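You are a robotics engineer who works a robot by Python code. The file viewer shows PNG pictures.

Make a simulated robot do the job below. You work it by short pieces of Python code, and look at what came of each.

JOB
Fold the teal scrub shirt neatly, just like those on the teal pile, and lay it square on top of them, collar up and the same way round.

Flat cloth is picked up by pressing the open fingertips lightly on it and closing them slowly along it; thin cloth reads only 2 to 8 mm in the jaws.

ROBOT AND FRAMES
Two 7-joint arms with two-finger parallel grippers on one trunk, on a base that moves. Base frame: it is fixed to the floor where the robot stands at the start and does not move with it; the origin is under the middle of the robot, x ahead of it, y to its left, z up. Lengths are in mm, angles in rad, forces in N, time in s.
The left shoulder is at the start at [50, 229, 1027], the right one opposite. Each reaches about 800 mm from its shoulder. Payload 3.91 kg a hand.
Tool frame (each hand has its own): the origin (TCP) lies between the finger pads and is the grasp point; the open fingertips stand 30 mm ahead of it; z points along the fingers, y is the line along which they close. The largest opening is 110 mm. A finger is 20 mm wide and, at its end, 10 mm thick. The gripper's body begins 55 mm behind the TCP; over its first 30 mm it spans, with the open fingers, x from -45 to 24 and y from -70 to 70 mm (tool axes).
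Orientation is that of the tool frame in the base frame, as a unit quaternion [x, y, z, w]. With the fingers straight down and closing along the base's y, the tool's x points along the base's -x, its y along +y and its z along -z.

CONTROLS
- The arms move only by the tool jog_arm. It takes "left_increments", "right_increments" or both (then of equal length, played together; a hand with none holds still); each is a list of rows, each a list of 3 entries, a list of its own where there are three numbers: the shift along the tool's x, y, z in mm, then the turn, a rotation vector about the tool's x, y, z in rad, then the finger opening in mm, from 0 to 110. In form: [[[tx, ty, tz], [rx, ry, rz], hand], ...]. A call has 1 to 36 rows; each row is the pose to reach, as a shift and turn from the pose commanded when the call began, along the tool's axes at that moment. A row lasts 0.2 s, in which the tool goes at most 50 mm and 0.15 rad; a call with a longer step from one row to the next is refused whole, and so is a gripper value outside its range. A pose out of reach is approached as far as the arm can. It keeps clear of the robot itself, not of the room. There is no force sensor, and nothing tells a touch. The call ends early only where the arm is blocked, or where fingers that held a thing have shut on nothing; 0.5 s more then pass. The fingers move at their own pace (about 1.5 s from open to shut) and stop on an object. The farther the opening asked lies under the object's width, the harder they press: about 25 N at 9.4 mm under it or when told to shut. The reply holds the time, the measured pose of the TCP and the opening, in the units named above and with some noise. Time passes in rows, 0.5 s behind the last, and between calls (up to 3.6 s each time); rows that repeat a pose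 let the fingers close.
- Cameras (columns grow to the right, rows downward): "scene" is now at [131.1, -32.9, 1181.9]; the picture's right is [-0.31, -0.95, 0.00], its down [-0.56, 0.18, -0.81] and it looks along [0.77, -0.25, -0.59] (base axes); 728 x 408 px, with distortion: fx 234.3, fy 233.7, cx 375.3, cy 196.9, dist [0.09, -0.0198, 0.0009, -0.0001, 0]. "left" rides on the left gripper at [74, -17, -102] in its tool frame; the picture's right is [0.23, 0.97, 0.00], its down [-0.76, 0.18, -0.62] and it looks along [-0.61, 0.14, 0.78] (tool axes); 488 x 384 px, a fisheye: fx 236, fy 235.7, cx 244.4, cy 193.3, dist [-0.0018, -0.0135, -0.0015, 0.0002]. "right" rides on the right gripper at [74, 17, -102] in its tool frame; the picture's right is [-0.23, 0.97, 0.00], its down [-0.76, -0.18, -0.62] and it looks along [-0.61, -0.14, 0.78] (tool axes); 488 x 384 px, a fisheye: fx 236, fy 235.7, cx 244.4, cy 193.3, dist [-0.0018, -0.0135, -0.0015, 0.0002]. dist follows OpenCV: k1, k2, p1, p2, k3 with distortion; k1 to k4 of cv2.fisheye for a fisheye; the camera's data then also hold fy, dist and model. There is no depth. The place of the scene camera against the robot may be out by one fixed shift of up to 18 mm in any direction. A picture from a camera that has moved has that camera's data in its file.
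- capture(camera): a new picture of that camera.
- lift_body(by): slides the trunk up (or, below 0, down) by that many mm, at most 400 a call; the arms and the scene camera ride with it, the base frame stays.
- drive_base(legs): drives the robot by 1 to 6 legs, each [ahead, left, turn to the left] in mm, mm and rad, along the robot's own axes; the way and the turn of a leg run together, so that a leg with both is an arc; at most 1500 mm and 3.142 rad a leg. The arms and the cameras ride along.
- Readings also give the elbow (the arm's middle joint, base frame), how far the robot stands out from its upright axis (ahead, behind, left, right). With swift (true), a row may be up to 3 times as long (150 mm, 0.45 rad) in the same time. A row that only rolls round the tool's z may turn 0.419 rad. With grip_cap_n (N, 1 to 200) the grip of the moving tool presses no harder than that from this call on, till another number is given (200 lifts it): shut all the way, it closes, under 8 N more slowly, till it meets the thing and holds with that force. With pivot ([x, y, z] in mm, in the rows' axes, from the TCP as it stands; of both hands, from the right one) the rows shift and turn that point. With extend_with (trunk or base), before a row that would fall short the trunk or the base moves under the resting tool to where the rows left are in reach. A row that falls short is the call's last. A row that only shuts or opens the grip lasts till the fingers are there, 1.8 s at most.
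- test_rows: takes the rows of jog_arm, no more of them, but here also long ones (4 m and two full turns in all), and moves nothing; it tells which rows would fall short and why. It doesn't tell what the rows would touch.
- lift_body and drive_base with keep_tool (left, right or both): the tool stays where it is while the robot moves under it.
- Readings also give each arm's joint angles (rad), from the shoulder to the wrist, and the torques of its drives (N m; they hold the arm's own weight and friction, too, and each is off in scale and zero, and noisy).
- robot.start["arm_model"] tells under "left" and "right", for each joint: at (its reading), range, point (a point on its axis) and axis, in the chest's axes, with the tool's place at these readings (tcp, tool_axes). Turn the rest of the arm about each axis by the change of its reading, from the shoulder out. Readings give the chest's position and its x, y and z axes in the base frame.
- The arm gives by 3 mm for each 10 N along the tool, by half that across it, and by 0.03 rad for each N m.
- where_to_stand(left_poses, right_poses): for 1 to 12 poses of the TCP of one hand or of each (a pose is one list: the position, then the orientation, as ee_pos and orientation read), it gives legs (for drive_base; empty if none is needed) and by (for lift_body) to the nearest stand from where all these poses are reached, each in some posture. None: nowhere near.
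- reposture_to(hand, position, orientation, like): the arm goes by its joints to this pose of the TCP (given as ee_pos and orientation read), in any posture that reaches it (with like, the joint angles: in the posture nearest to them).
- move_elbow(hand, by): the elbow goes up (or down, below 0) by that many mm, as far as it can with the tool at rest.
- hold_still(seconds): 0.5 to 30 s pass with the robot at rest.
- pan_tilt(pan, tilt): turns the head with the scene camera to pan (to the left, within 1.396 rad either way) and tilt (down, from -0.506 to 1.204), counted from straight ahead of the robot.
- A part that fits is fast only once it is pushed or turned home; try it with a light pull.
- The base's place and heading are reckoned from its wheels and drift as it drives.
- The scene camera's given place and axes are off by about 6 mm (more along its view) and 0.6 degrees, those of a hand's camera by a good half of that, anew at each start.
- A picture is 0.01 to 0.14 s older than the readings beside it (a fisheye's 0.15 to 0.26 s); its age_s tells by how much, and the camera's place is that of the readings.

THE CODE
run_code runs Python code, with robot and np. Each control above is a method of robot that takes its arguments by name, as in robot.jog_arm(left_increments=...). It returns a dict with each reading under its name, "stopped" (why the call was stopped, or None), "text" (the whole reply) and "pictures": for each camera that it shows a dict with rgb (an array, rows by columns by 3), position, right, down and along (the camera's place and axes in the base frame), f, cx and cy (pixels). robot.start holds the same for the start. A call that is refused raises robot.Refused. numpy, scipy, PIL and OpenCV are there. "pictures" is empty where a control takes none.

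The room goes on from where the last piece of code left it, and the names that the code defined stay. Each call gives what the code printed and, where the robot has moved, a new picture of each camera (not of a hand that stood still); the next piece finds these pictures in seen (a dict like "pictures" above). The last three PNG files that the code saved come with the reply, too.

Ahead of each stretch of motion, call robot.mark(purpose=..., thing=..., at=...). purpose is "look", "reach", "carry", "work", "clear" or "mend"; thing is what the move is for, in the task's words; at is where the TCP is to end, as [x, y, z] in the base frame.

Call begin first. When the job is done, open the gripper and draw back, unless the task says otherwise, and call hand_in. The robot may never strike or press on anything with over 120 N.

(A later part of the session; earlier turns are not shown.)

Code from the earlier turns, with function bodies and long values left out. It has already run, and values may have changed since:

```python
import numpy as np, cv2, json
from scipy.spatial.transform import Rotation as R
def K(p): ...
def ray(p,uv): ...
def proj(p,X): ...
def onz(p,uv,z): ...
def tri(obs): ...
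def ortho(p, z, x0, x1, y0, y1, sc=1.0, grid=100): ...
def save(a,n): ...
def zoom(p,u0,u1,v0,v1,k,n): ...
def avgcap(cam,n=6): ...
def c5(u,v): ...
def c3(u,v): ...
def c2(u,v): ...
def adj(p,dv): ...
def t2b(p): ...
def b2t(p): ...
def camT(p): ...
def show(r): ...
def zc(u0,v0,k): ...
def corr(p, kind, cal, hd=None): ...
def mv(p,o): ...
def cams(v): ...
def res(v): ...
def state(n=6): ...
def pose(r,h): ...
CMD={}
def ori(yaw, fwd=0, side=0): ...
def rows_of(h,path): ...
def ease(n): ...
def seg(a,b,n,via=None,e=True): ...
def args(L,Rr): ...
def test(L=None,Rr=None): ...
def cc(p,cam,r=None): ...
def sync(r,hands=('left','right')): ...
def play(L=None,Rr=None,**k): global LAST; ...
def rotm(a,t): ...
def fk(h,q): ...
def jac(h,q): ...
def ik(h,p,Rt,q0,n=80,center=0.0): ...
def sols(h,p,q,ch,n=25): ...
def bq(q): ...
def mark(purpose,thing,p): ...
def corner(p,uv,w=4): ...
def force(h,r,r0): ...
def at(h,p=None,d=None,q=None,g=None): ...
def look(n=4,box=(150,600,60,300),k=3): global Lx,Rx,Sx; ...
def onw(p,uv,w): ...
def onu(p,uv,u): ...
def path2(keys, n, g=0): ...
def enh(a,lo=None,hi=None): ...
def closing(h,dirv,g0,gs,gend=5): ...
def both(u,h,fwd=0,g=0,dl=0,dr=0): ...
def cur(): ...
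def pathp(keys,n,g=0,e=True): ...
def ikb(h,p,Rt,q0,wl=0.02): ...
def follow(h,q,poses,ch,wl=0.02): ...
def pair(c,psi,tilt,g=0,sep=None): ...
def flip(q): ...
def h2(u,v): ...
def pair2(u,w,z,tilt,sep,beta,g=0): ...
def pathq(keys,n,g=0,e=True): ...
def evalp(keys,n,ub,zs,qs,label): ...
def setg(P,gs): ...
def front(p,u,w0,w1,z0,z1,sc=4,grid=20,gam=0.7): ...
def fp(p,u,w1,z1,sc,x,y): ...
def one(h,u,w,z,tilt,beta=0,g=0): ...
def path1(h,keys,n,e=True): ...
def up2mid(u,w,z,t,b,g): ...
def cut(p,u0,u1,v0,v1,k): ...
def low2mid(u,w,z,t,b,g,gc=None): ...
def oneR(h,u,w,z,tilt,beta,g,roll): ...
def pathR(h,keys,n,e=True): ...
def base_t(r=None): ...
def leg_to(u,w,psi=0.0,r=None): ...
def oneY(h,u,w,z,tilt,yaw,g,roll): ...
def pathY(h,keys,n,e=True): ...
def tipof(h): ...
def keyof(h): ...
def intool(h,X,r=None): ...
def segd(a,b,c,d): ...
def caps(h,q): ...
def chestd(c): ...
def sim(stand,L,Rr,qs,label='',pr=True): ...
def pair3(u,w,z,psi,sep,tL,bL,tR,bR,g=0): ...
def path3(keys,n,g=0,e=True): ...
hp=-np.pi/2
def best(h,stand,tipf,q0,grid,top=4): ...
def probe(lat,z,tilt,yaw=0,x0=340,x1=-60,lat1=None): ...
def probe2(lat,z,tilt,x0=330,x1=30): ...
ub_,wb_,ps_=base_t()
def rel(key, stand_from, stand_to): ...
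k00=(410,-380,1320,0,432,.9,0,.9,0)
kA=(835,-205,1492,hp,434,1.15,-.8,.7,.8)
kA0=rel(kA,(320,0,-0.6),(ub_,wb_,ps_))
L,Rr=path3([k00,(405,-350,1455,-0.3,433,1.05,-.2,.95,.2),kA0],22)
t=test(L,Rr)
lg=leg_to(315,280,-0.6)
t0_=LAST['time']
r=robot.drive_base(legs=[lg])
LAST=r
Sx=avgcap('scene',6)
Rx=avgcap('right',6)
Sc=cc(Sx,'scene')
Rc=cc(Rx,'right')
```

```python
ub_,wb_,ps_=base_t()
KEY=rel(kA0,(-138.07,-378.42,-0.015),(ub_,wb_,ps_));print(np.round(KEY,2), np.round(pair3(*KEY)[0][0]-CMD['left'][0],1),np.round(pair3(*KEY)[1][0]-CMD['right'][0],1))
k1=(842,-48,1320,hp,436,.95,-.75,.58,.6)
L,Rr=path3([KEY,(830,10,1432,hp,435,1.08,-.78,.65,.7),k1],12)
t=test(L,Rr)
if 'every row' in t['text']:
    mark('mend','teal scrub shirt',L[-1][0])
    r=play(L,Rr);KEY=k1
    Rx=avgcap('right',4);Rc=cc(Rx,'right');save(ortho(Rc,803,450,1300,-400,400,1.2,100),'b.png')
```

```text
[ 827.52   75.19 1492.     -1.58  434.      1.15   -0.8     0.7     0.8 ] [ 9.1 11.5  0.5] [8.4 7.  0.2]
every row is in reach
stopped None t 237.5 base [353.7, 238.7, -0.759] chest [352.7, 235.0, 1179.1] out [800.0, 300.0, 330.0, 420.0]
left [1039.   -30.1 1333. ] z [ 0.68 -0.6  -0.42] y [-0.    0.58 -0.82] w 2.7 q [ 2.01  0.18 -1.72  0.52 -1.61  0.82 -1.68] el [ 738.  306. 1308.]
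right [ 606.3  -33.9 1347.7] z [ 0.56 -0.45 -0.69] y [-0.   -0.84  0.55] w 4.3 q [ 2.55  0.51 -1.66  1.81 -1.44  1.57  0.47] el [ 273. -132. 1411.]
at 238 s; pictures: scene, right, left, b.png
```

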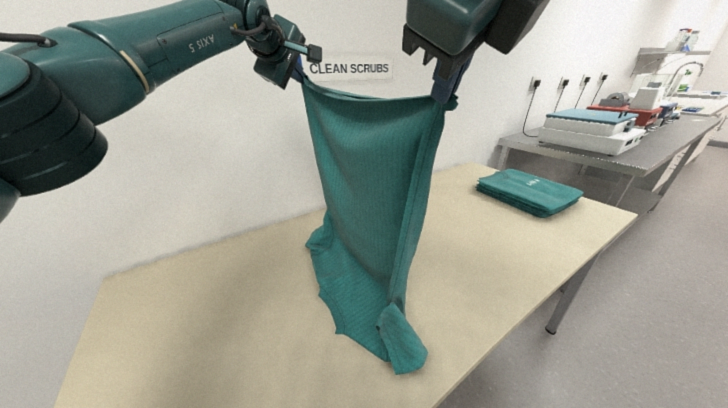

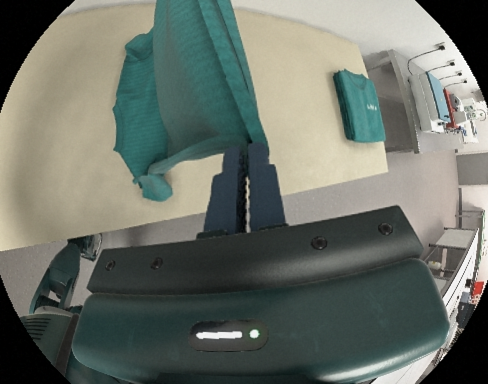

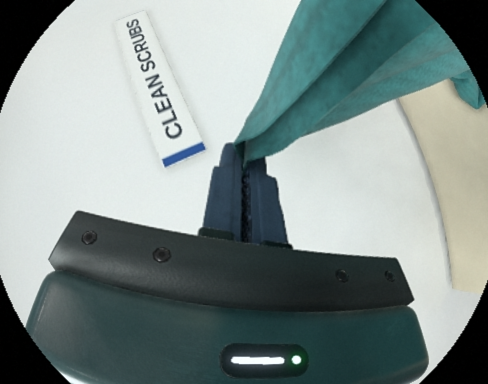

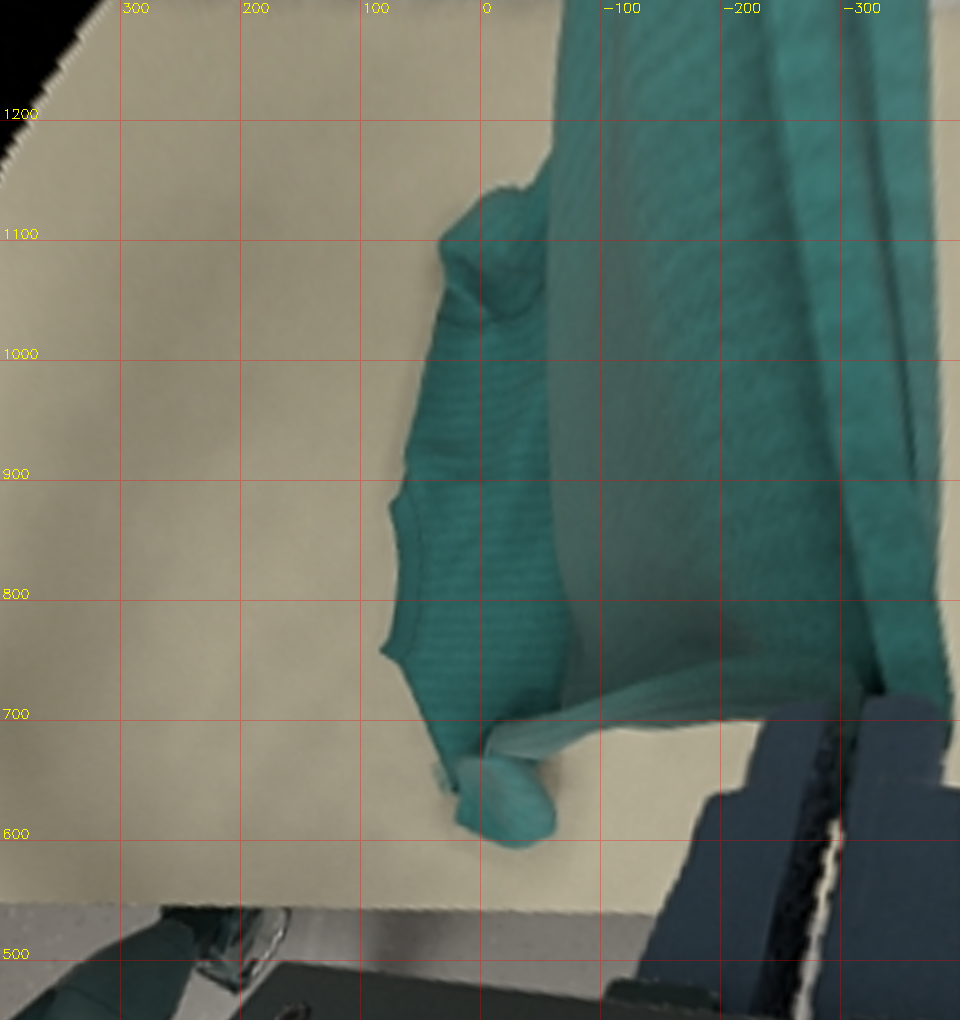

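```python
def rollR(P,rs):
    return [[p[0],p[1]*R.from_euler('z',a),p[2]] for p,a in zip(P,rs)]
qs0={h:np.array(LAST[h+'_joint angles']) for h in('left','right')}
L,Rr=path3([KEY,KEY],2,e=False)
qs=qs0
for dw in (60,120,180):
    qs=sim((ub_,wb_-dw,ps_,1179),L,Rr,qs,f'keep {dw}')[0]
k2=(846,-228,1140,hp,460,.7,-.68,.4,.35)
L,Rr=path3([KEY,k2],12,e=False);Rr=rollR(Rr,-np.pi*np.minimum(1,np.arange(1,13)/9))
qs2=sim((ub_,wb_-180,ps_,1179),L,Rr,qs,'s2')[0]
k4=(846,-200,812,hp,462,.4,-.55,0,.1)
L,Rr=path3([k2,k4],6,e=False);Rr=rollR(Rr,[-np.pi]*6)
sim((ub_,wb_-180,ps_,1110),L,Rr,qs2,'s4');
```

```text
keep 60 err 0 mg (np.float64(0.38), 'r', 6, 0) q4min 0.87 arms 235 chest 83 zmin 1124 [2.0, 0.4, -1.7, 0.9, -1.7, 0.9, -1.5] [2.6, 0.4, -1.6, 1.8, -1.4, 1.6, 0.6]
keep 120 err 0 mg (np.float64(0.35), 'r', 6, 0) q4min 1.10 arms 231 chest 53 zmin 1124 [2.1, 0.6, -1.7, 1.1, -1.8, 0.9, -1.5] [2.6, 0.3, -1.5, 1.8, -1.3, 1.7, 0.7]
keep 180 err 0 mg (np.float64(0.32), 'r', 6, 1) q4min 1.26 arms 198 chest 29 zmin 1124 [2.1, 0.8, -1.6, 1.3, -1.8, 0.9, -1.6] [2.6, 0.1, -1.5, 1.7, -1.3, 1.7, 0.8]
s2 err 0 mg (np.float64(0.34), 'r', 6, 0) q4min 0.55 arms 203 chest 30 zmin 1124 [1.7, 0.2, -1.6, 0.6, -1.8, 0.8, -1.8] [2.3, 0.5, -1.8, 2.0, -1.5, 1.5, -2.4]
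s4 err 15 mg (np.float64(0.1), 'l', 4, 5) q4min 0.13 arms 176 chest 131 zmin 843 [1.4, -0.0, -1.6, 0.1, -1.7, 0.7, -2.2] [1.6, 0.5, -1.9, 1.9, -1.7, 1.2, -2.4]
at 238 s; pictures: none, as the robot has not moved
```

```python
mark('mend','teal scrub shirt',CMD['left'][0])
lg=leg_to(ub_+4,wb_-165,ps_);r=robot.drive_base(legs=[lg],keep_tool='both');LAST=r;show(r);print(base_t(),r['text'][:0])
sync(r);CMD['left'][2]=0;CMD['right'][2]=0
print(np.round(pair3(*KEY)[0][0]-CMD['left'][0],1),np.round(pair3(*KEY)[1][0]-CMD['right'][0],1))
ub_,wb_,ps_=base_t()
k2=(846,wb_-338,1150,hp,458,.72,-.7,.4,.35)
n=28
L,Rr=path3([KEY,(844,KEY[1]-50,1290,hp,446,.9,-.74,.54,.54),k2],n);rs=-np.pi*np.minimum(1,np.arange(1,n+1)/24);Rr=rollR(Rr,rs)
t=test(L,Rr)
```

```text
stopped None t 241.0 base [335.6, 109.9, -0.766] chest [338.5, 109.5, 1179.4] out [730.0, 300.0, 470.0, 330.0]
left [1040.3  -34.1 1332.7] z [ 0.68 -0.6  -0.43] y [ 0.    0.58 -0.81] w 2.7 q [ 2.14  0.66 -1.78  1.15 -1.71  0.85 -1.5 ] el [ 773.  327. 1315.]
right [ 608.1  -37.3 1347.9] z [ 0.56 -0.46 -0.69] y [-0.   -0.84  0.55] w 4.3 q [ 2.65  0.23 -1.57  1.75 -1.3   1.63  0.7 ] el [ 314. -184. 1449.]
(np.float64(316.19846398558883), np.float64(157.23835846622885), -0.621) 
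[-0.7  4.   0.1] [-1.   2.9  0.1]
every row is in reach
at 241 s; pictures: scene, right, left
```

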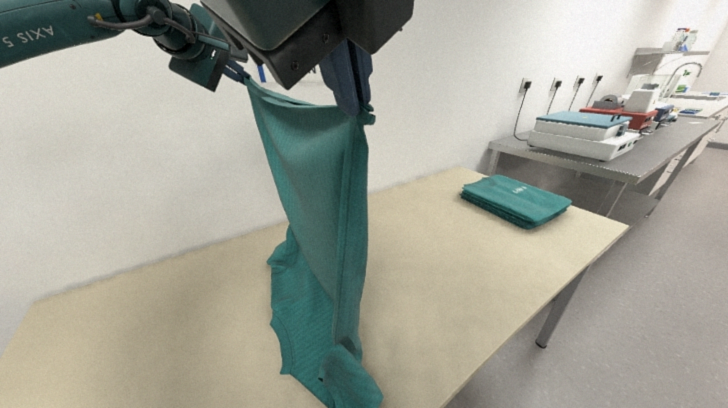

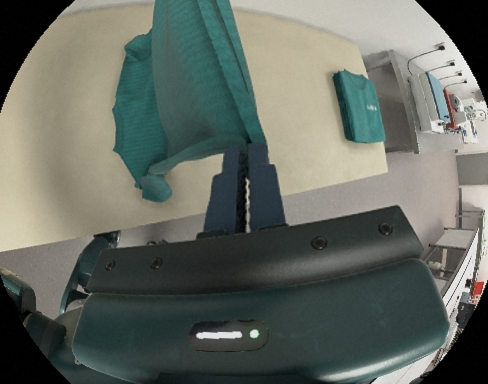

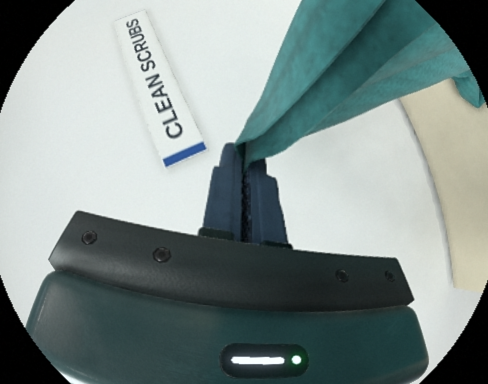

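```python
k2=(846,wb_-338,1190,hp,458,.75,-.7,.42,.38)
n=24
L,Rr=path3([KEY,(844,KEY[1]-60,1280,hp,446,.88,-.74,.53,.52),k2],n);rs=-np.pi*np.arange(1,n+1)/n;Rr=rollR(Rr,rs)
t=test(L,Rr)
if 'every row' in t['text']:
    mark('mend','teal scrub shirt',L[-1][0])
    r=play(L,Rr);KEY=k2
```

```text
every row is in reach
stopped None t 247.2 base [335.7, 109.9, -0.766] chest [338.7, 109.8, 1179.5] out [820.0, 300.0, 330.0, 430.0]
left [1055.9 -165.  1206.3] z [ 0.65 -0.52 -0.56] y [-0.    0.73 -0.68] w 2.7 q [ 1.85  0.19 -1.78  0.57 -1.67  0.8  -1.72] el [ 757.  172. 1262.]
right [ 606.3 -168.6 1222.5] z [ 0.37 -0.38 -0.85] y [-0.    0.91 -0.41] w 4.0 q [ 2.23  0.55 -1.59  1.96 -1.49  1.66 -2.46] el [ 319. -302. 1347.]
at 247 s; pictures: scene, right, left
```

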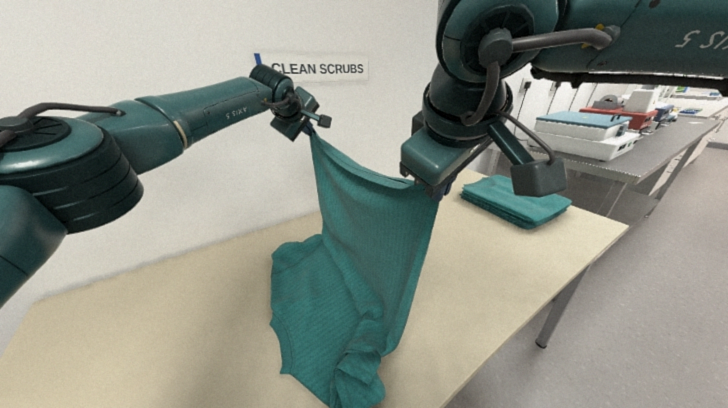

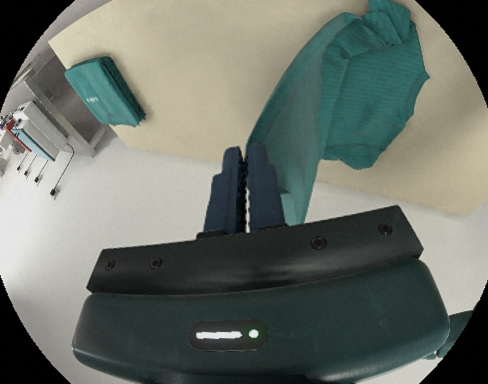

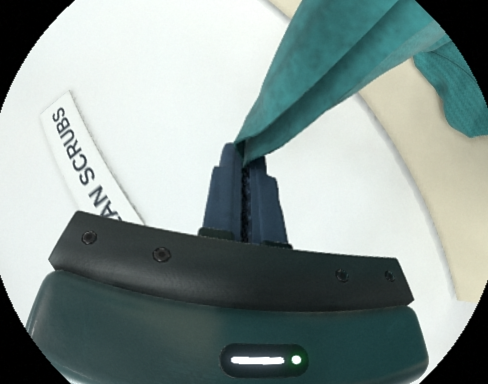

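```python
mark('mend','teal scrub shirt',CMD['left'][0]+[0,-200,0])
st0=(ub_,wb_,ps_)
lg=leg_to(ub_,wb_-200,-0.61);r=robot.drive_base(legs=[lg]);LAST=r;sync(r);print(base_t(),tipof('left').round(),tipof('right').round())
mark('mend','teal scrub shirt',CMD['left'][0]+[0,0,-90])
r=robot.lift_body(by=-90);LAST=r;sync(r);show(r);CMD['left'][2]=0;CMD['right'][2]=0
ub_,wb_,ps_=base_t()
Rx=avgcap('right',4);Rc=cc(Rx,'right');save(ortho(Rc,806,450,1300,-600,200,1.2,100),'b.png')
```

```text
(np.float64(319.7012194348462), np.float64(-41.84471641524543), -0.614) [1079. -373. 1190.] [ 621. -377. 1190.]
stopped None t 251.4 base [310.2, -87.8, -0.759] chest [309.9, -88.4, 1089.6] out [820.0, 300.0, 330.0, 430.0]
left [1059.7 -357.5 1117.3] z [ 0.65 -0.52 -0.56] y [-0.    0.73 -0.68] w 2.7 q [ 1.85  0.19 -1.77  0.57 -1.66  0.8  -1.74] el [ 757.  -23. 1172.]
right [ 610.3 -365.6 1134.1] z [ 0.38 -0.37 -0.85] y [-0.01  0.91 -0.41] w 4.0 q [ 2.23  0.55 -1.59  1.96 -1.49  1.66 -2.46] el [ 324. -502. 1258.]
at 252 s; pictures: scene, right, left, b.png
```

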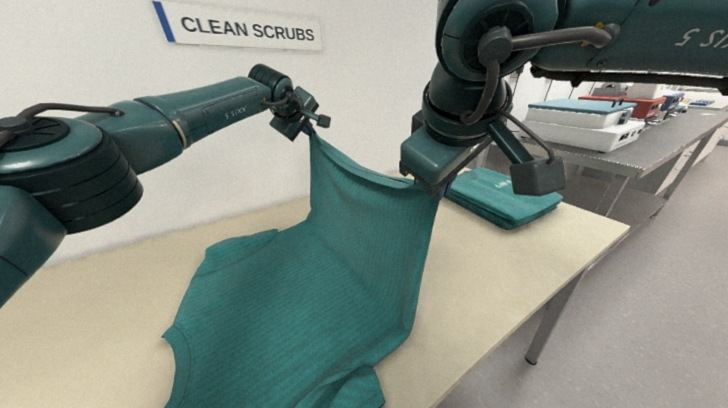

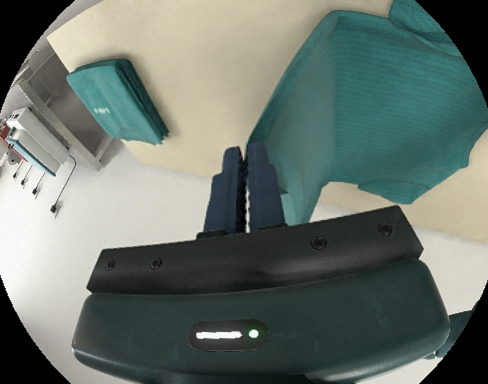

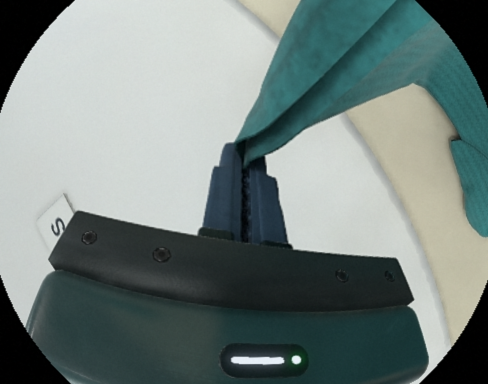

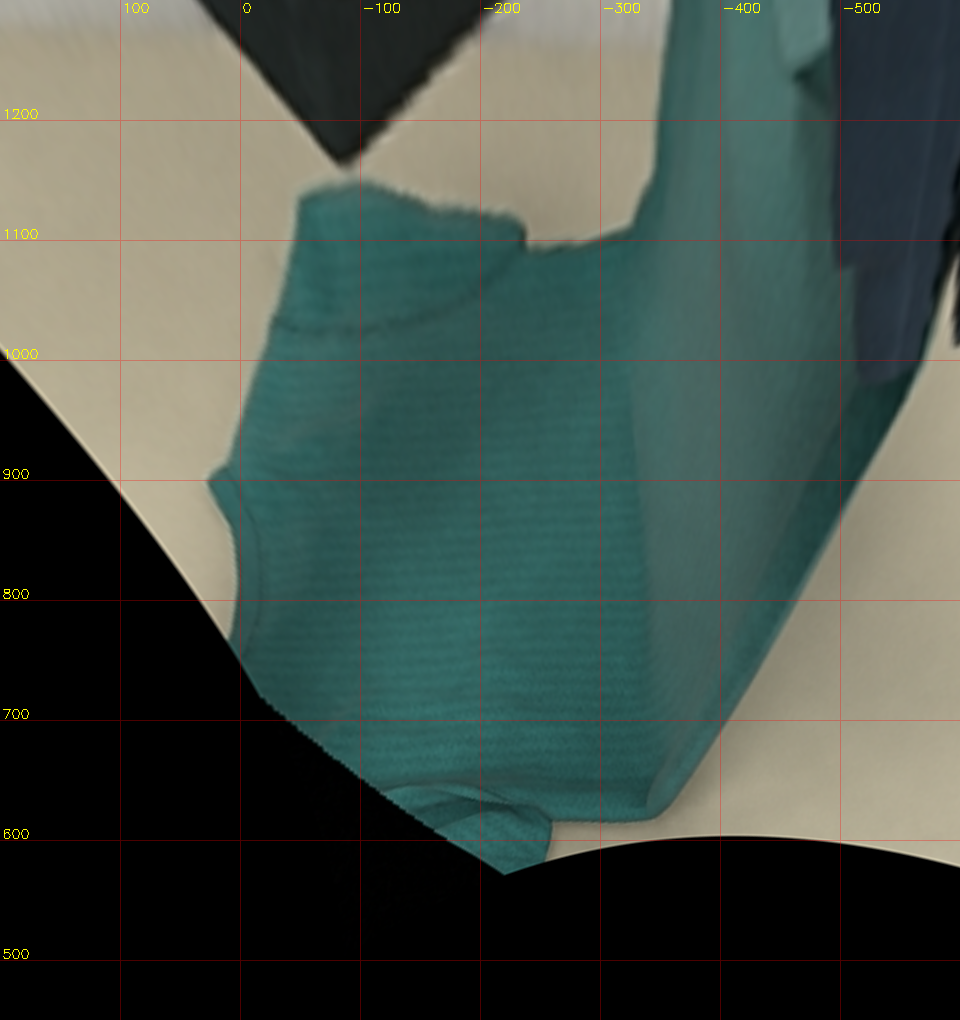

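```python
tl_,tr_=tipof('left'),tipof('right');m_=(tl_+tr_)/2
KEY=(m_[0],m_[1],m_[2],hp+(ps_-st0[2]),458,*KEY[5:])
mark('mend','teal scrub shirt',CMD['left'][0])
lg=leg_to(ub_+3,wb_-160,-0.61);r=robot.drive_base(legs=[lg],keep_tool='both');LAST=r;sync(r);CMD['left'][2]=0;CMD['right'][2]=0
ub_,wb_,ps_=base_t();print(base_t(),r['stopped'],tipof('left').round(),tipof('right').round(),np.round(KEY,2))
k3=(848,wb_-325,1100-(KEY[1]-(wb_-325))-12,hp,462,.58,-.62,.22,.22);print(k3)
L,Rr=path3([KEY,k3],9);Rr=rollR(Rr,[-np.pi]*9)
t=test(L,Rr)
if 'every row' in t['text']:
    mark('mend','teal scrub shirt',L[-1][0])
    r=play(L,Rr);KEY=k3
```

```text
(np.float64(318.13887293189447), np.float64(-208.31744413184384), -0.609) None [1076. -377. 1100.] [ 618. -381. 1100.] [ 850.4  -374.98 1100.98   -1.56  458.      0.75   -0.7     0.42    0.38]
(848, np.float64(-533.3174441318438), np.float64(929.6614469242347), -1.5707963267948966, 462, 0.58, -0.62, 0.22, 0.22)
every row is in reach
stopped None t 258.2 base [284.7, -252.2, -0.754] chest [286.6, -249.8, 1089.7] out [820.0, 300.0, 320.0, 440.0]
left [1060.7 -520.4  950.2] z [ 0.58 -0.45 -0.68] y [ 0.    0.83 -0.55] w 2.7 q [ 1.61  0.15 -1.8   0.5  -1.69  0.72 -1.84] el [ 760. -203. 1097.]
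right [ 610.3 -526.5  966. ] z [ 0.22 -0.21 -0.95] y [-0.    0.98 -0.22] w 4.0 q [ 1.95  0.57 -1.78  2.06 -1.61  1.44 -2.3 ] el [ 352. -691. 1185.]
at 258 s; pictures: scene, right, left
```

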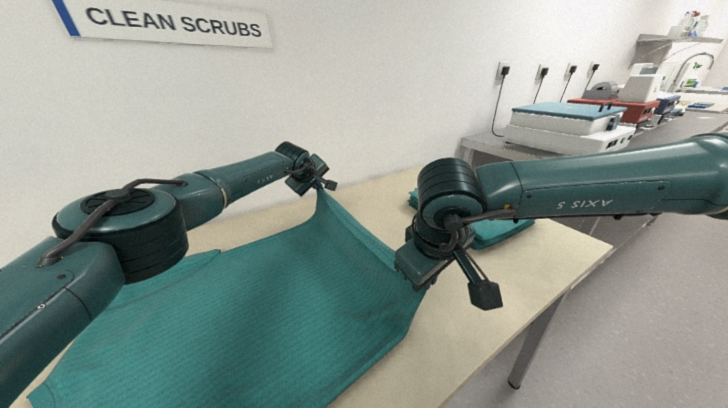

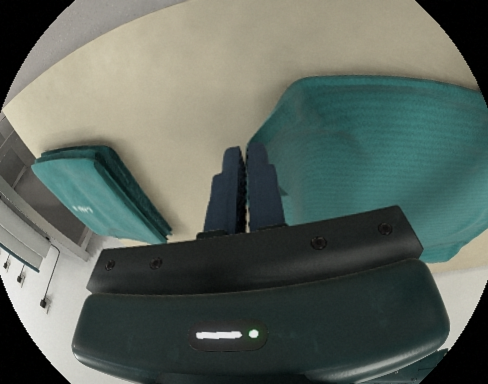

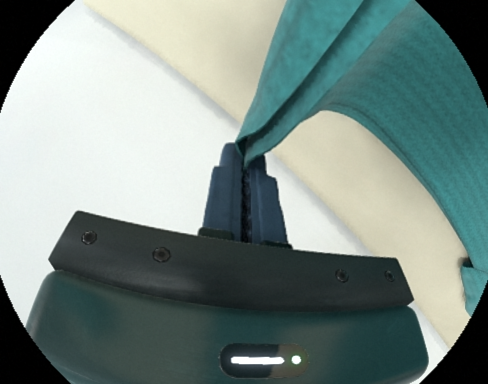

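```python
mark('mend','teal scrub shirt',CMD['left'][0])
lg=leg_to(ub_+5,wb_-185,-0.61);r=robot.drive_base(legs=[lg],keep_tool='both');LAST=r;sync(r);CMD['left'][2]=0;CMD['right'][2]=0
ub_,wb_,ps_=base_t();print(base_t(),r['stopped'],tipof('left').round(),tipof('right').round())
k4=(846,-660,816,hp,464,.3,-.52,0,.05)
L,Rr=path3([KEY,(847,-610,856,hp,463,.42,-.56,.1,.12),k4],10);Rr=rollR(Rr,[-np.pi]*10)
t=test(L,Rr)
if 'every row' in t['text']:
    mark('mend','teal scrub shirt',L[-1][0])
    r=play(L,Rr);KEY=k4
    Lx=avgcap('left',4);Rx=avgcap('right',4);Sx=avgcap('scene',4)
```

```text
(np.float64(323.44580527345477), np.float64(-387.2281382479925), -0.616) None [1079. -535.  930.] [ 617. -532.  930.]
every row is in reach
stopped None t 265.1 base [264.1, -430.0, -0.761] chest [264.9, -431.7, 1090.0] out [780.0, 300.0, 310.0, 410.0]
left [1063.  -652.3  840.5] z [ 0.5  -0.26 -0.83] y [ 0.    0.95 -0.3 ] w 2.7 q [ 1.47  0.12 -1.85  0.37 -1.62  0.83 -2.08] el [ 759. -394. 1052.]
right [ 612.4 -660.5  852.9] z [ 0.05  0.01 -1.  ] y [-0.    1.    0.01] w 4.0 q [ 1.69  0.46 -1.86  1.94 -1.59  1.28 -2.28] el [ 397. -867. 1119.]
at 265 s; pictures: scene, right, left
```

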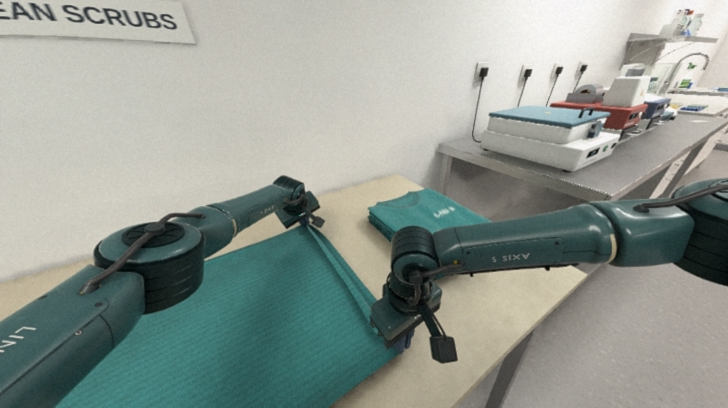

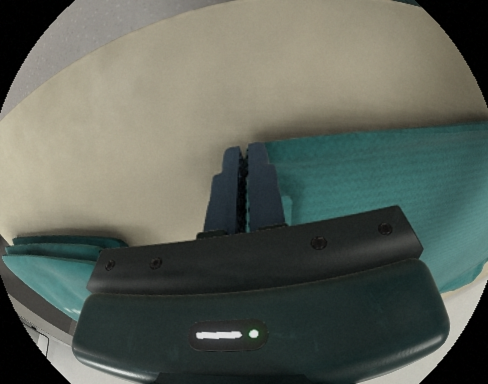

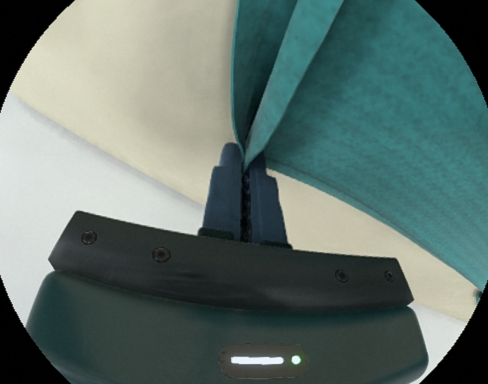

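```python
ks=[k4,(846,-664,816,hp,464,.3,-.52,0,.05),(846,-690,818,hp,464,.3,-.52,0,.05)]
a=pair3(*ks[0])[0];b=pair3(*ks[1])[0];c=pair3(*ks[2])[0]
L=[[a[0],a[1],12],[b[0],b[1],22],[b[0],b[1],26]]+seg([b[0],b[1],26],[c[0]+[-8,0,6],c[1],26],3,e=False)
up1=[c[0]+[-60,15,90],c[1],30]
park=[np.array([760,-300,1010.]),ori(np.pi/2,0.25),60]
L2=seg(L[-1],park,14,via=[up1[0]])
t=test(L+L2,None)
if 'every row' in t['text']:
    mark('clear','teal scrub shirt',park[0])
    r=play(L+L2,None)
```

```text
left hand would fall short: row 4, 5, 6 (row 4: the arm is stretched; short by 4.0 mm and 0.0 rad; another posture of the arm reaches the last pose; with extend_with the robot looks for a place from which the rows are in reach)
at 265 s; pictures: scene
```

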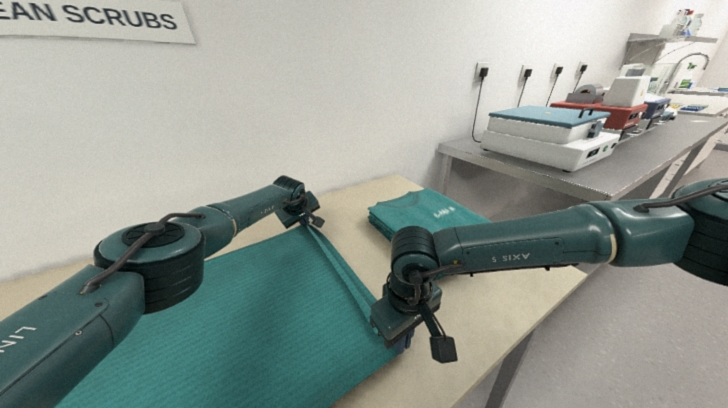

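```python
a=pair3(*k4)[0];b=pair3(846,-664,817,hp,464,.34,-.52,0,0)[0];c=pair3(842,-688,824,hp,464,.52,-.54,0,0)[0]
L=[[a[0],a[1],12],[b[0],b[1],22],[b[0],b[1],26]]+seg([b[0],b[1],26],[c[0],c[1],26],3,e=False)
park=[np.array([740,-260,1010.]),ori(np.pi/2,0.25),60]
L2=seg(L[-1],park,15,via=[c[0]+[-45,20,85]])
t=test(L+L2,None)
if 'every row' in t['text']:
    mark('clear','teal scrub shirt',park[0])
    r=play(L+L2,None)
```

```text
left hand would fall short: row 21 (row 21: joint 4 at its end (1 is at the shoulder); short by 6.0 mm and 0.017 rad; the last pose is in reach with the trunk moved by -50.0 mm; with extend_with the robot looks for a place from which the rows are in reach)
at 265 s; pictures: scene
```

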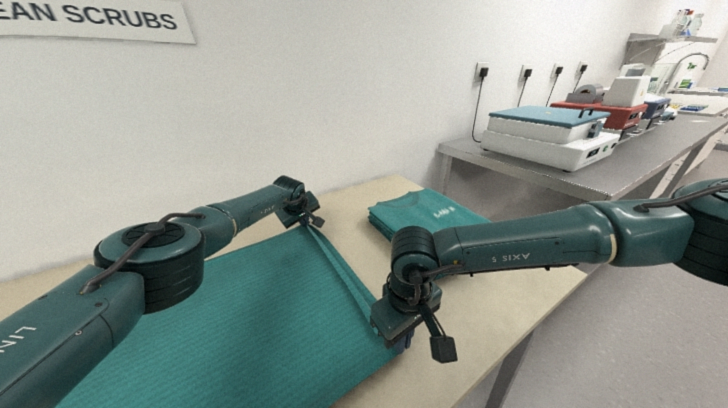

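```python
Rz=R.from_euler('z',ps_)
park=[np.array([ub_,wb_,0])+Rz.apply([470,260,1000.]),Rz*ori(np.pi/2,0.25),60]
L2=seg(L[-1],park,13,via=[c[0]+[-45,20,85]])
t=test(L+L2,None)
if 'every row' in t['text']:
    mark('clear','teal scrub shirt',park[0])
    r=play(L+L2,None)
    mark('look','teal scrub shirt',park[0])
    r=robot.pan_tilt(pan=0.6,tilt=0.9);LAST=r
    Sx=avgcap('scene',8);Sc=cc(Sx,'scene');save(ortho(Sc,803,450,1300,-850,150,1.2,50),'c.png');save(Sx['rgb'],'a.png')
```

```text
every row is in reach
stopped None t 270.2 base [264.1, -430.1, -0.761] chest [264.9, -432.0, 1090.3] out [520.0, 300.0, 550.0, 410.0]
left [ 856.9 -446.7 1000.7] z [ 0.2  -0.14 -0.97] y [-0.79  0.56 -0.25] w 59.5 q [ 2.09  1.   -1.9   1.92 -1.47  1.42 -0.68] el [ 776. -122. 1175.]
right [ 612.4 -660.4  853.1] z [ 0.05  0.01 -1.  ] y [-0.    1.    0.01] w 4.0 q [ 1.69  0.45 -1.86  1.94 -1.59  1.28 -2.28] el [ 397. -867. 1119.]
at 272 s; pictures: scene, left, c.png, a.png
```

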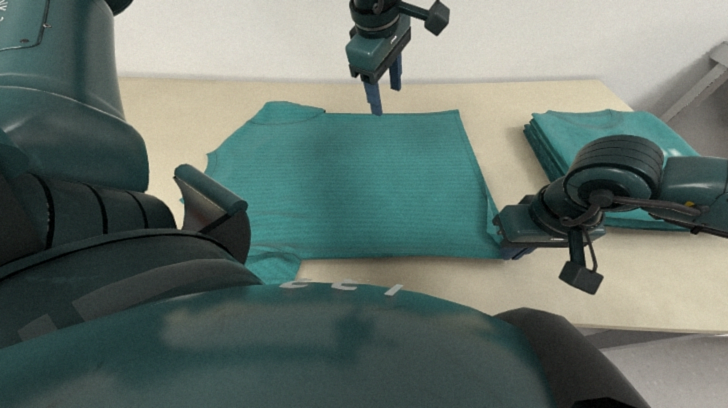

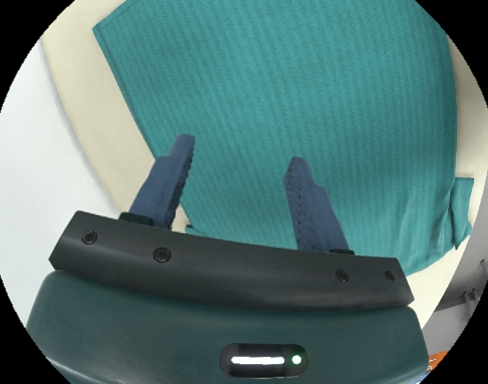

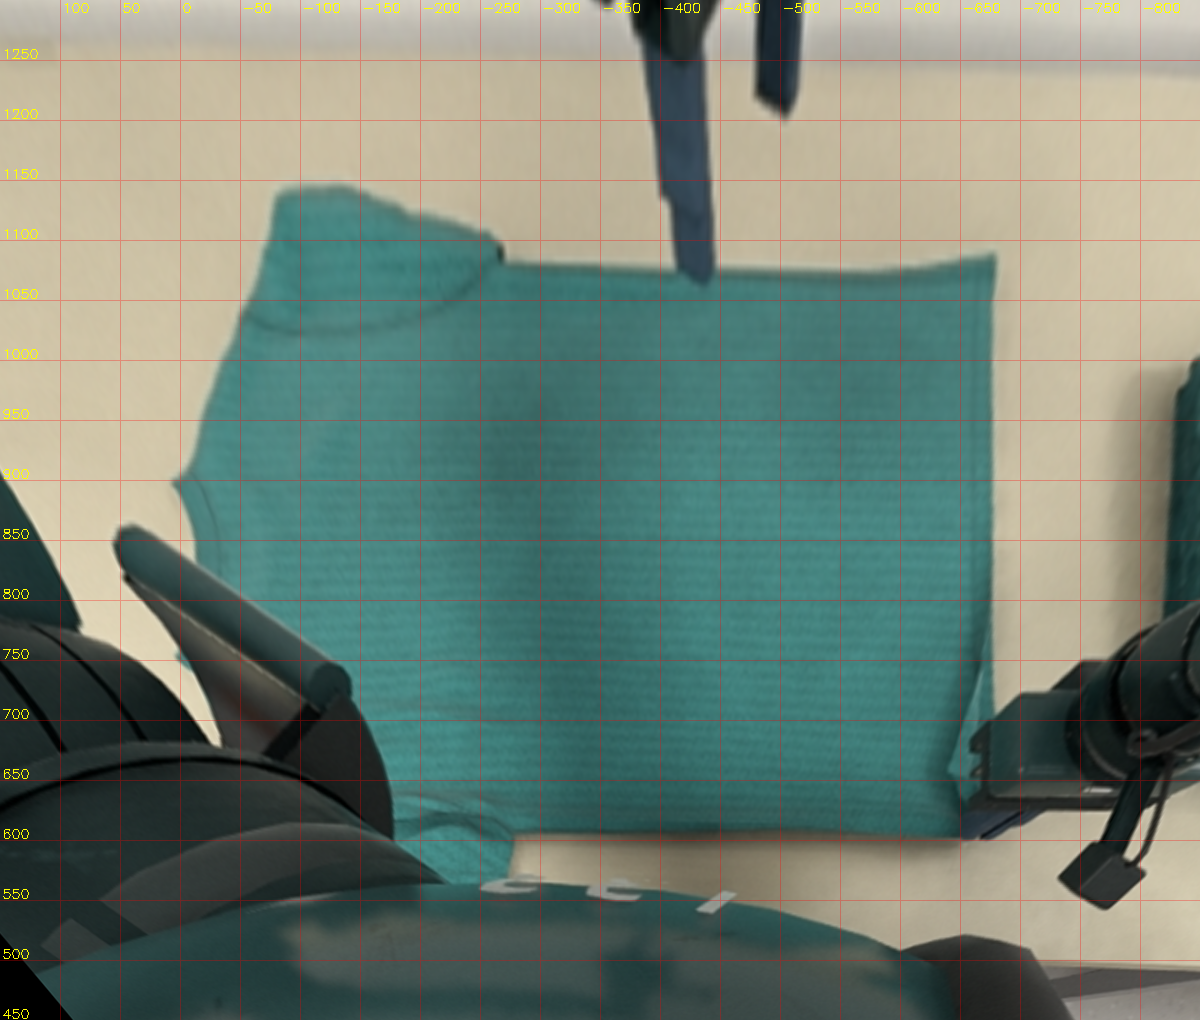

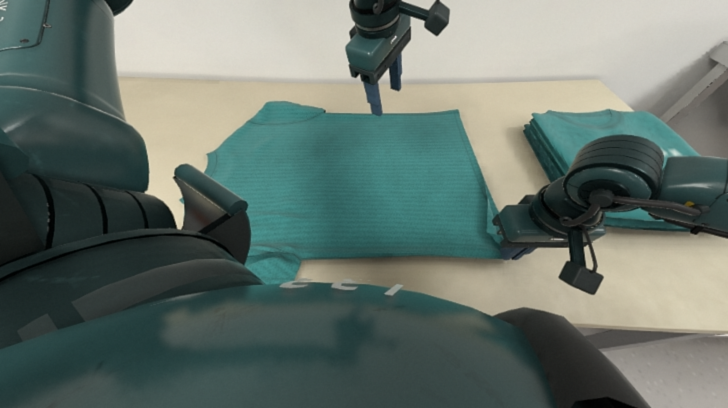

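```python
qs0={h:np.array(LAST[h+'_joint angles']) for h in('left','right')}
def relpose(p,a,b):
    Rz=R.from_euler('z',b[2]-a[2]);return [np.array([b[0],b[1],0])+Rz.apply(p[0]-[a[0],a[1],0]),Rz*p[1],p[2]]
cur_=base_t();qR0=CMD['right'][1]
for ub,wb in((190,-410),(230,-410),(150,-410)):
    qs=qs0
    for f in (0.33,0.66,1):
        st=tuple(np.array(cur_)+(np.array([ub,wb,0])-cur_)*f)
        qs=sim((*st,1090),[relpose(CMD['left'],cur_,st)],[CMD['right']],qs,f'{ub} keep',pr=(f==1))[0]
    L=[];Rr=[]
    for s_ in np.linspace(0,1,10):
        a_=np.pi*s_
        L.append(one('left',735-175*np.cos(a_),-170,805+170*np.sin(a_),0.45*s_))
        q=R.from_euler('y',-0.15*s_)*qR0*R.from_euler('z',a_);tip=np.array([708-94*np.cos(a_),-660,823+80*np.sin(a_)]);Rr.append([tip-q.apply([0,0,30]),q,0])
    sim((ub,wb,0,1090),L,Rr,qs,'  fold')
```

```text
190 keep err 0 mg (np.float64(0.53), 'r', 4, 0) q4min 1.91 arms 348 chest 209 zmin 880 [2.0, 1.0, -1.8, 1.9, -1.5, 1.5, -0.7] [1.6, 1.0, -1.8, 2.0, -1.7, 1.4, -2.2]
  fold err 0 mg (np.float64(0.34), 'l', 4, 1) q4min 0.76 arms 300 chest 187 zmin 839 [1.5, 0.4, -1.7, 0.8, -1.7, 1.0, -1.1] [1.6, 0.6, -1.7, 1.2, -1.6, 1.2, 0.6]
230 keep err 0 mg (np.float64(0.37), 'r', 4, 0) q4min 1.91 arms 348 chest 176 zmin 880 [2.0, 1.0, -1.8, 1.9, -1.5, 1.5, -0.7] [1.6, 1.1, -1.8, 2.1, -1.7, 1.4, -2.1]
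  fold err 0 mg (np.float64(0.19), 'l', 4, 1) q4min 1.10 arms 300 chest 156 zmin 839 [1.5, 0.5, -1.8, 1.1, -1.8, 1.0, -0.9] [1.6, 0.8, -1.7, 1.5, -1.7, 1.3, 0.7]
150 keep err 0 mg (np.float64(0.54), 'l', 6, 0) q4min 1.82 arms 348 chest 243 zmin 880 [2.0, 1.0, -1.8, 1.9, -1.5, 1.5, -0.7] [1.6, 0.9, -1.8, 1.8, -1.6, 1.4, -2.2]
  fold err 8 mg (np.float64(0.1), 'l', 4, 9) q4min 0.14 arms 300 chest 201 zmin 839 [1.4, 0.1, -1.7, 0.1, -1.5, 1.0, -1.5] [1.5, 0.5, -1.7, 0.9, -1.6, 1.2, 0.5]
at 272 s; pictures: none, as the robot has not moved
```

```python
mark('reach','teal scrub shirt',[670,-160,1000])
lg=leg_to(200,-400,-0.015);print(lg);r=robot.drive_base(legs=[lg],keep_tool='right');LAST=r;sync(r);CMD['left'][2]=60;CMD['right'][2]=0
ub_,wb_,ps_=base_t();print(base_t(),r['stopped']);show(r)
r=robot.pan_tilt(pan=0,tilt=0.9);LAST=r
Sx=avgcap('scene',8);Lx=avgcap('left',8);Sc=cc(Sx,'scene');Lc=cc(Lx,'left')
save(ortho(Sc,803,450,1300,-850,150,1.2,50),'c.png');save(ortho(Lc,803,470,770,-380,40,3,50),'a.png')
```

```text
[-115.1594688391448, -51.12202403918548, 0.601]
(np.float64(201.0119225923874), np.float64(-399.3460741959435), -0.016000000000000014) None
stopped None t 277.1 base [141.2, -424.2, -0.161] chest [141.4, -426.2, 1089.0] out [520.0, 300.0, 550.0, 550.0]
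left [ 674.6 -148.9 1000. ] z [ 0.25 -0.   -0.97] y [-0.97  0.02 -0.25] w 59.5 q [ 2.08  0.99 -1.9   1.91 -1.47  1.42 -0.69] el [ 425.   73. 1175.]
right [ 612.1 -661.3  853.7] z [ 0.05  0.   -1.  ] y [0. 1. 0.] w 4.0 q [ 1.77  1.02 -1.97  2.02 -1.61  1.29 -2.17] el [ 419. -888. 1117.]
at 279 s; pictures: scene, left, c.png, a.png
```

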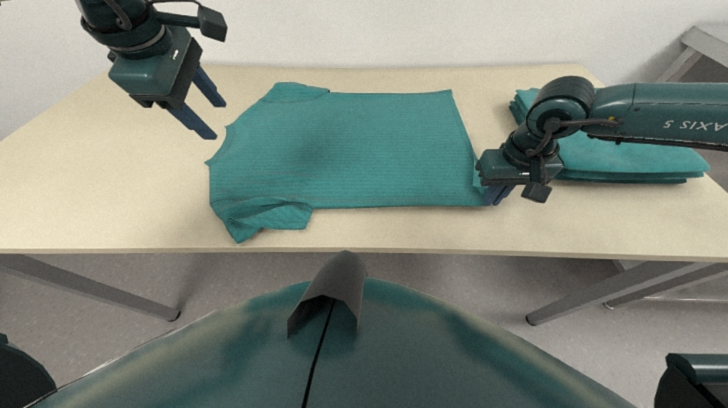

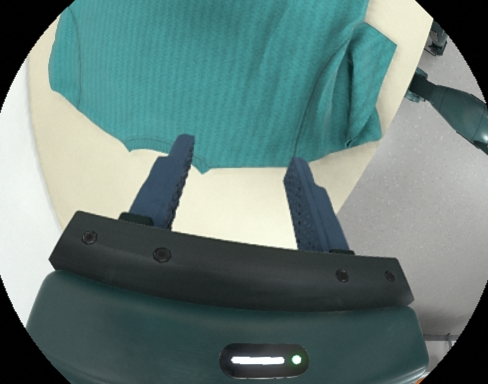

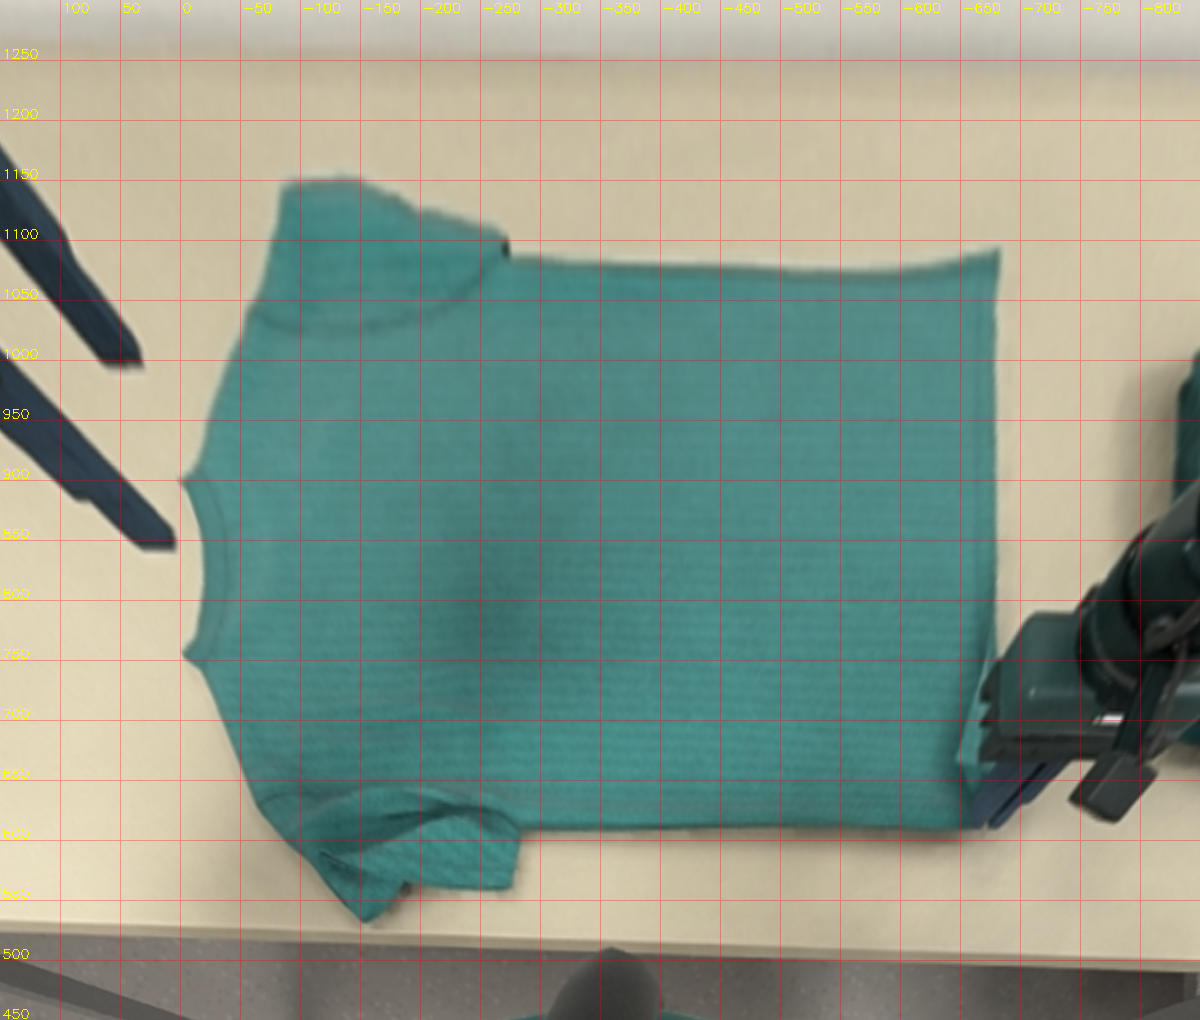

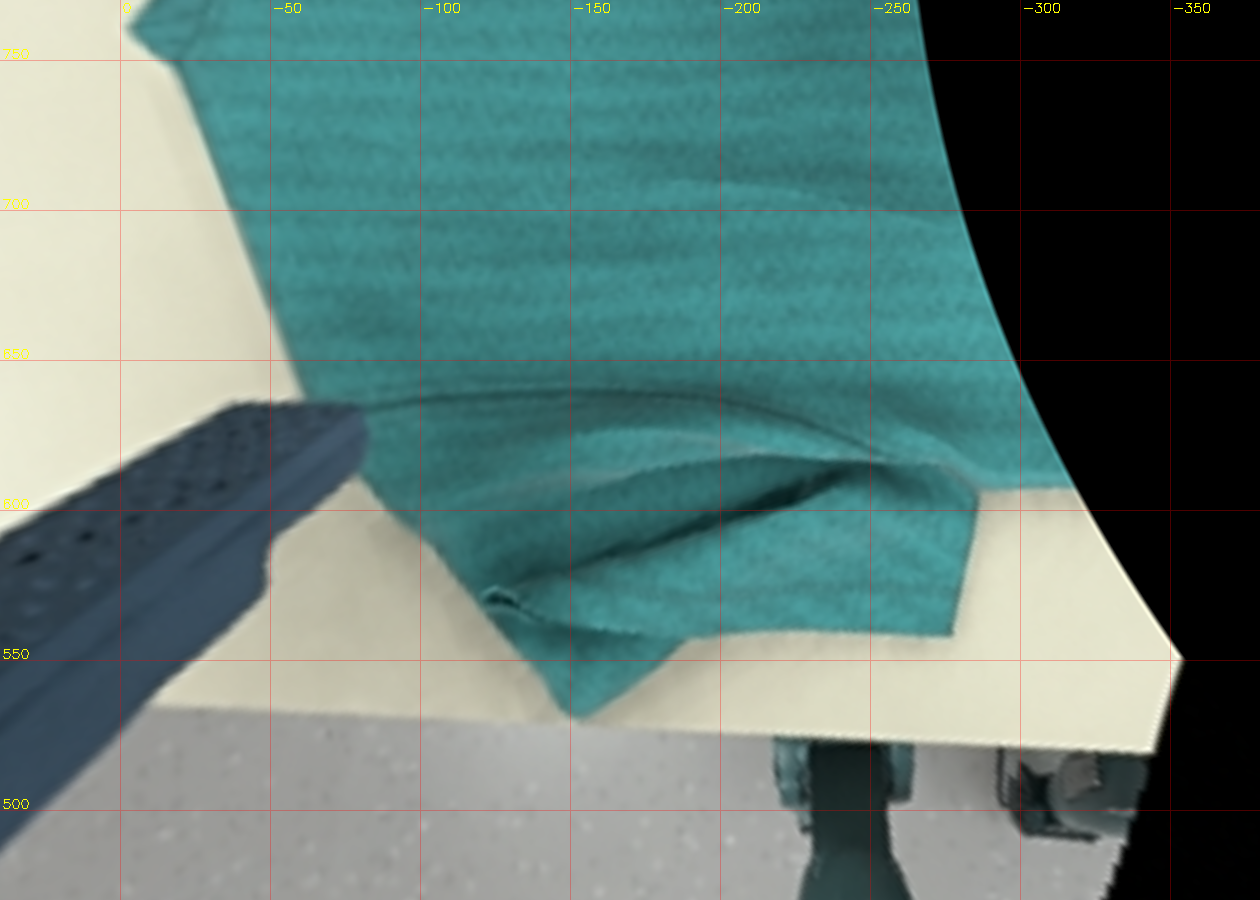

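```python
rfree=LAST
tgt=one('left',564,-146,806,0,0,56)
L=seg(CMD['left'],tgt,13,via=[[590,-146,915],[566,-146,868]])
t=test(L,None)
if 'every row' in t['text']:
    mark('reach','teal scrub shirt',tgt[0])
    r=play(L[:10],None);rfree=r
    r=play(seg(L[9],tgt,3,e=False),None);print(force('left',r,rfree))
    Lx=avgcap('left',4);save(cut(Lx,100,400,40,260,4),'a.png')
```

```text
every row is in reach
stopped None t 281.2 base [141.1, -424.2, -0.161] chest [141.3, -426.2, 1089.0] out [460.0, 300.0, 570.0, 550.0]
left [ 565.9 -146.5  873.3] z [ 0.05  0.   -1.  ] y [-1.    0.01 -0.05] w 56.5 q [ 1.91  1.15 -2.05  2.23 -1.61  1.33 -0.5 ] el [ 398.  101. 1128.]
right [ 612.  -661.2  853.8] z [ 0.05  0.   -1.  ] y [0. 1. 0.] w 4.0 q [ 1.77  1.02 -1.97  2.02 -1.61  1.29 -2.17] el [ 419. -888. 1117.]
stopped None t 282.7 base [141.1, -424.2, -0.161] chest [141.3, -426.2, 1089.0] out [460.0, 300.0, 570.0, 550.0]
left [ 562.9 -146.2  836. ] z [-0.  0. -1.] y [-1. -0.  0.] w 55.5 q [ 1.81  1.12 -2.08  2.19 -1.66  1.28 -0.5 ] el [ 410.   95. 1116.]
right [ 612.  -661.2  853.8] z [ 0.05  0.   -1.  ] y [0. 1. 0.] w 4.0 q [ 1.77  1.02 -1.97  2.02 -1.61  1.29 -2.17] el [ 419. -888. 1117.]
[ 0.9 -1.  -4.1]
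at 283 s; pictures: scene, left, a.png
```

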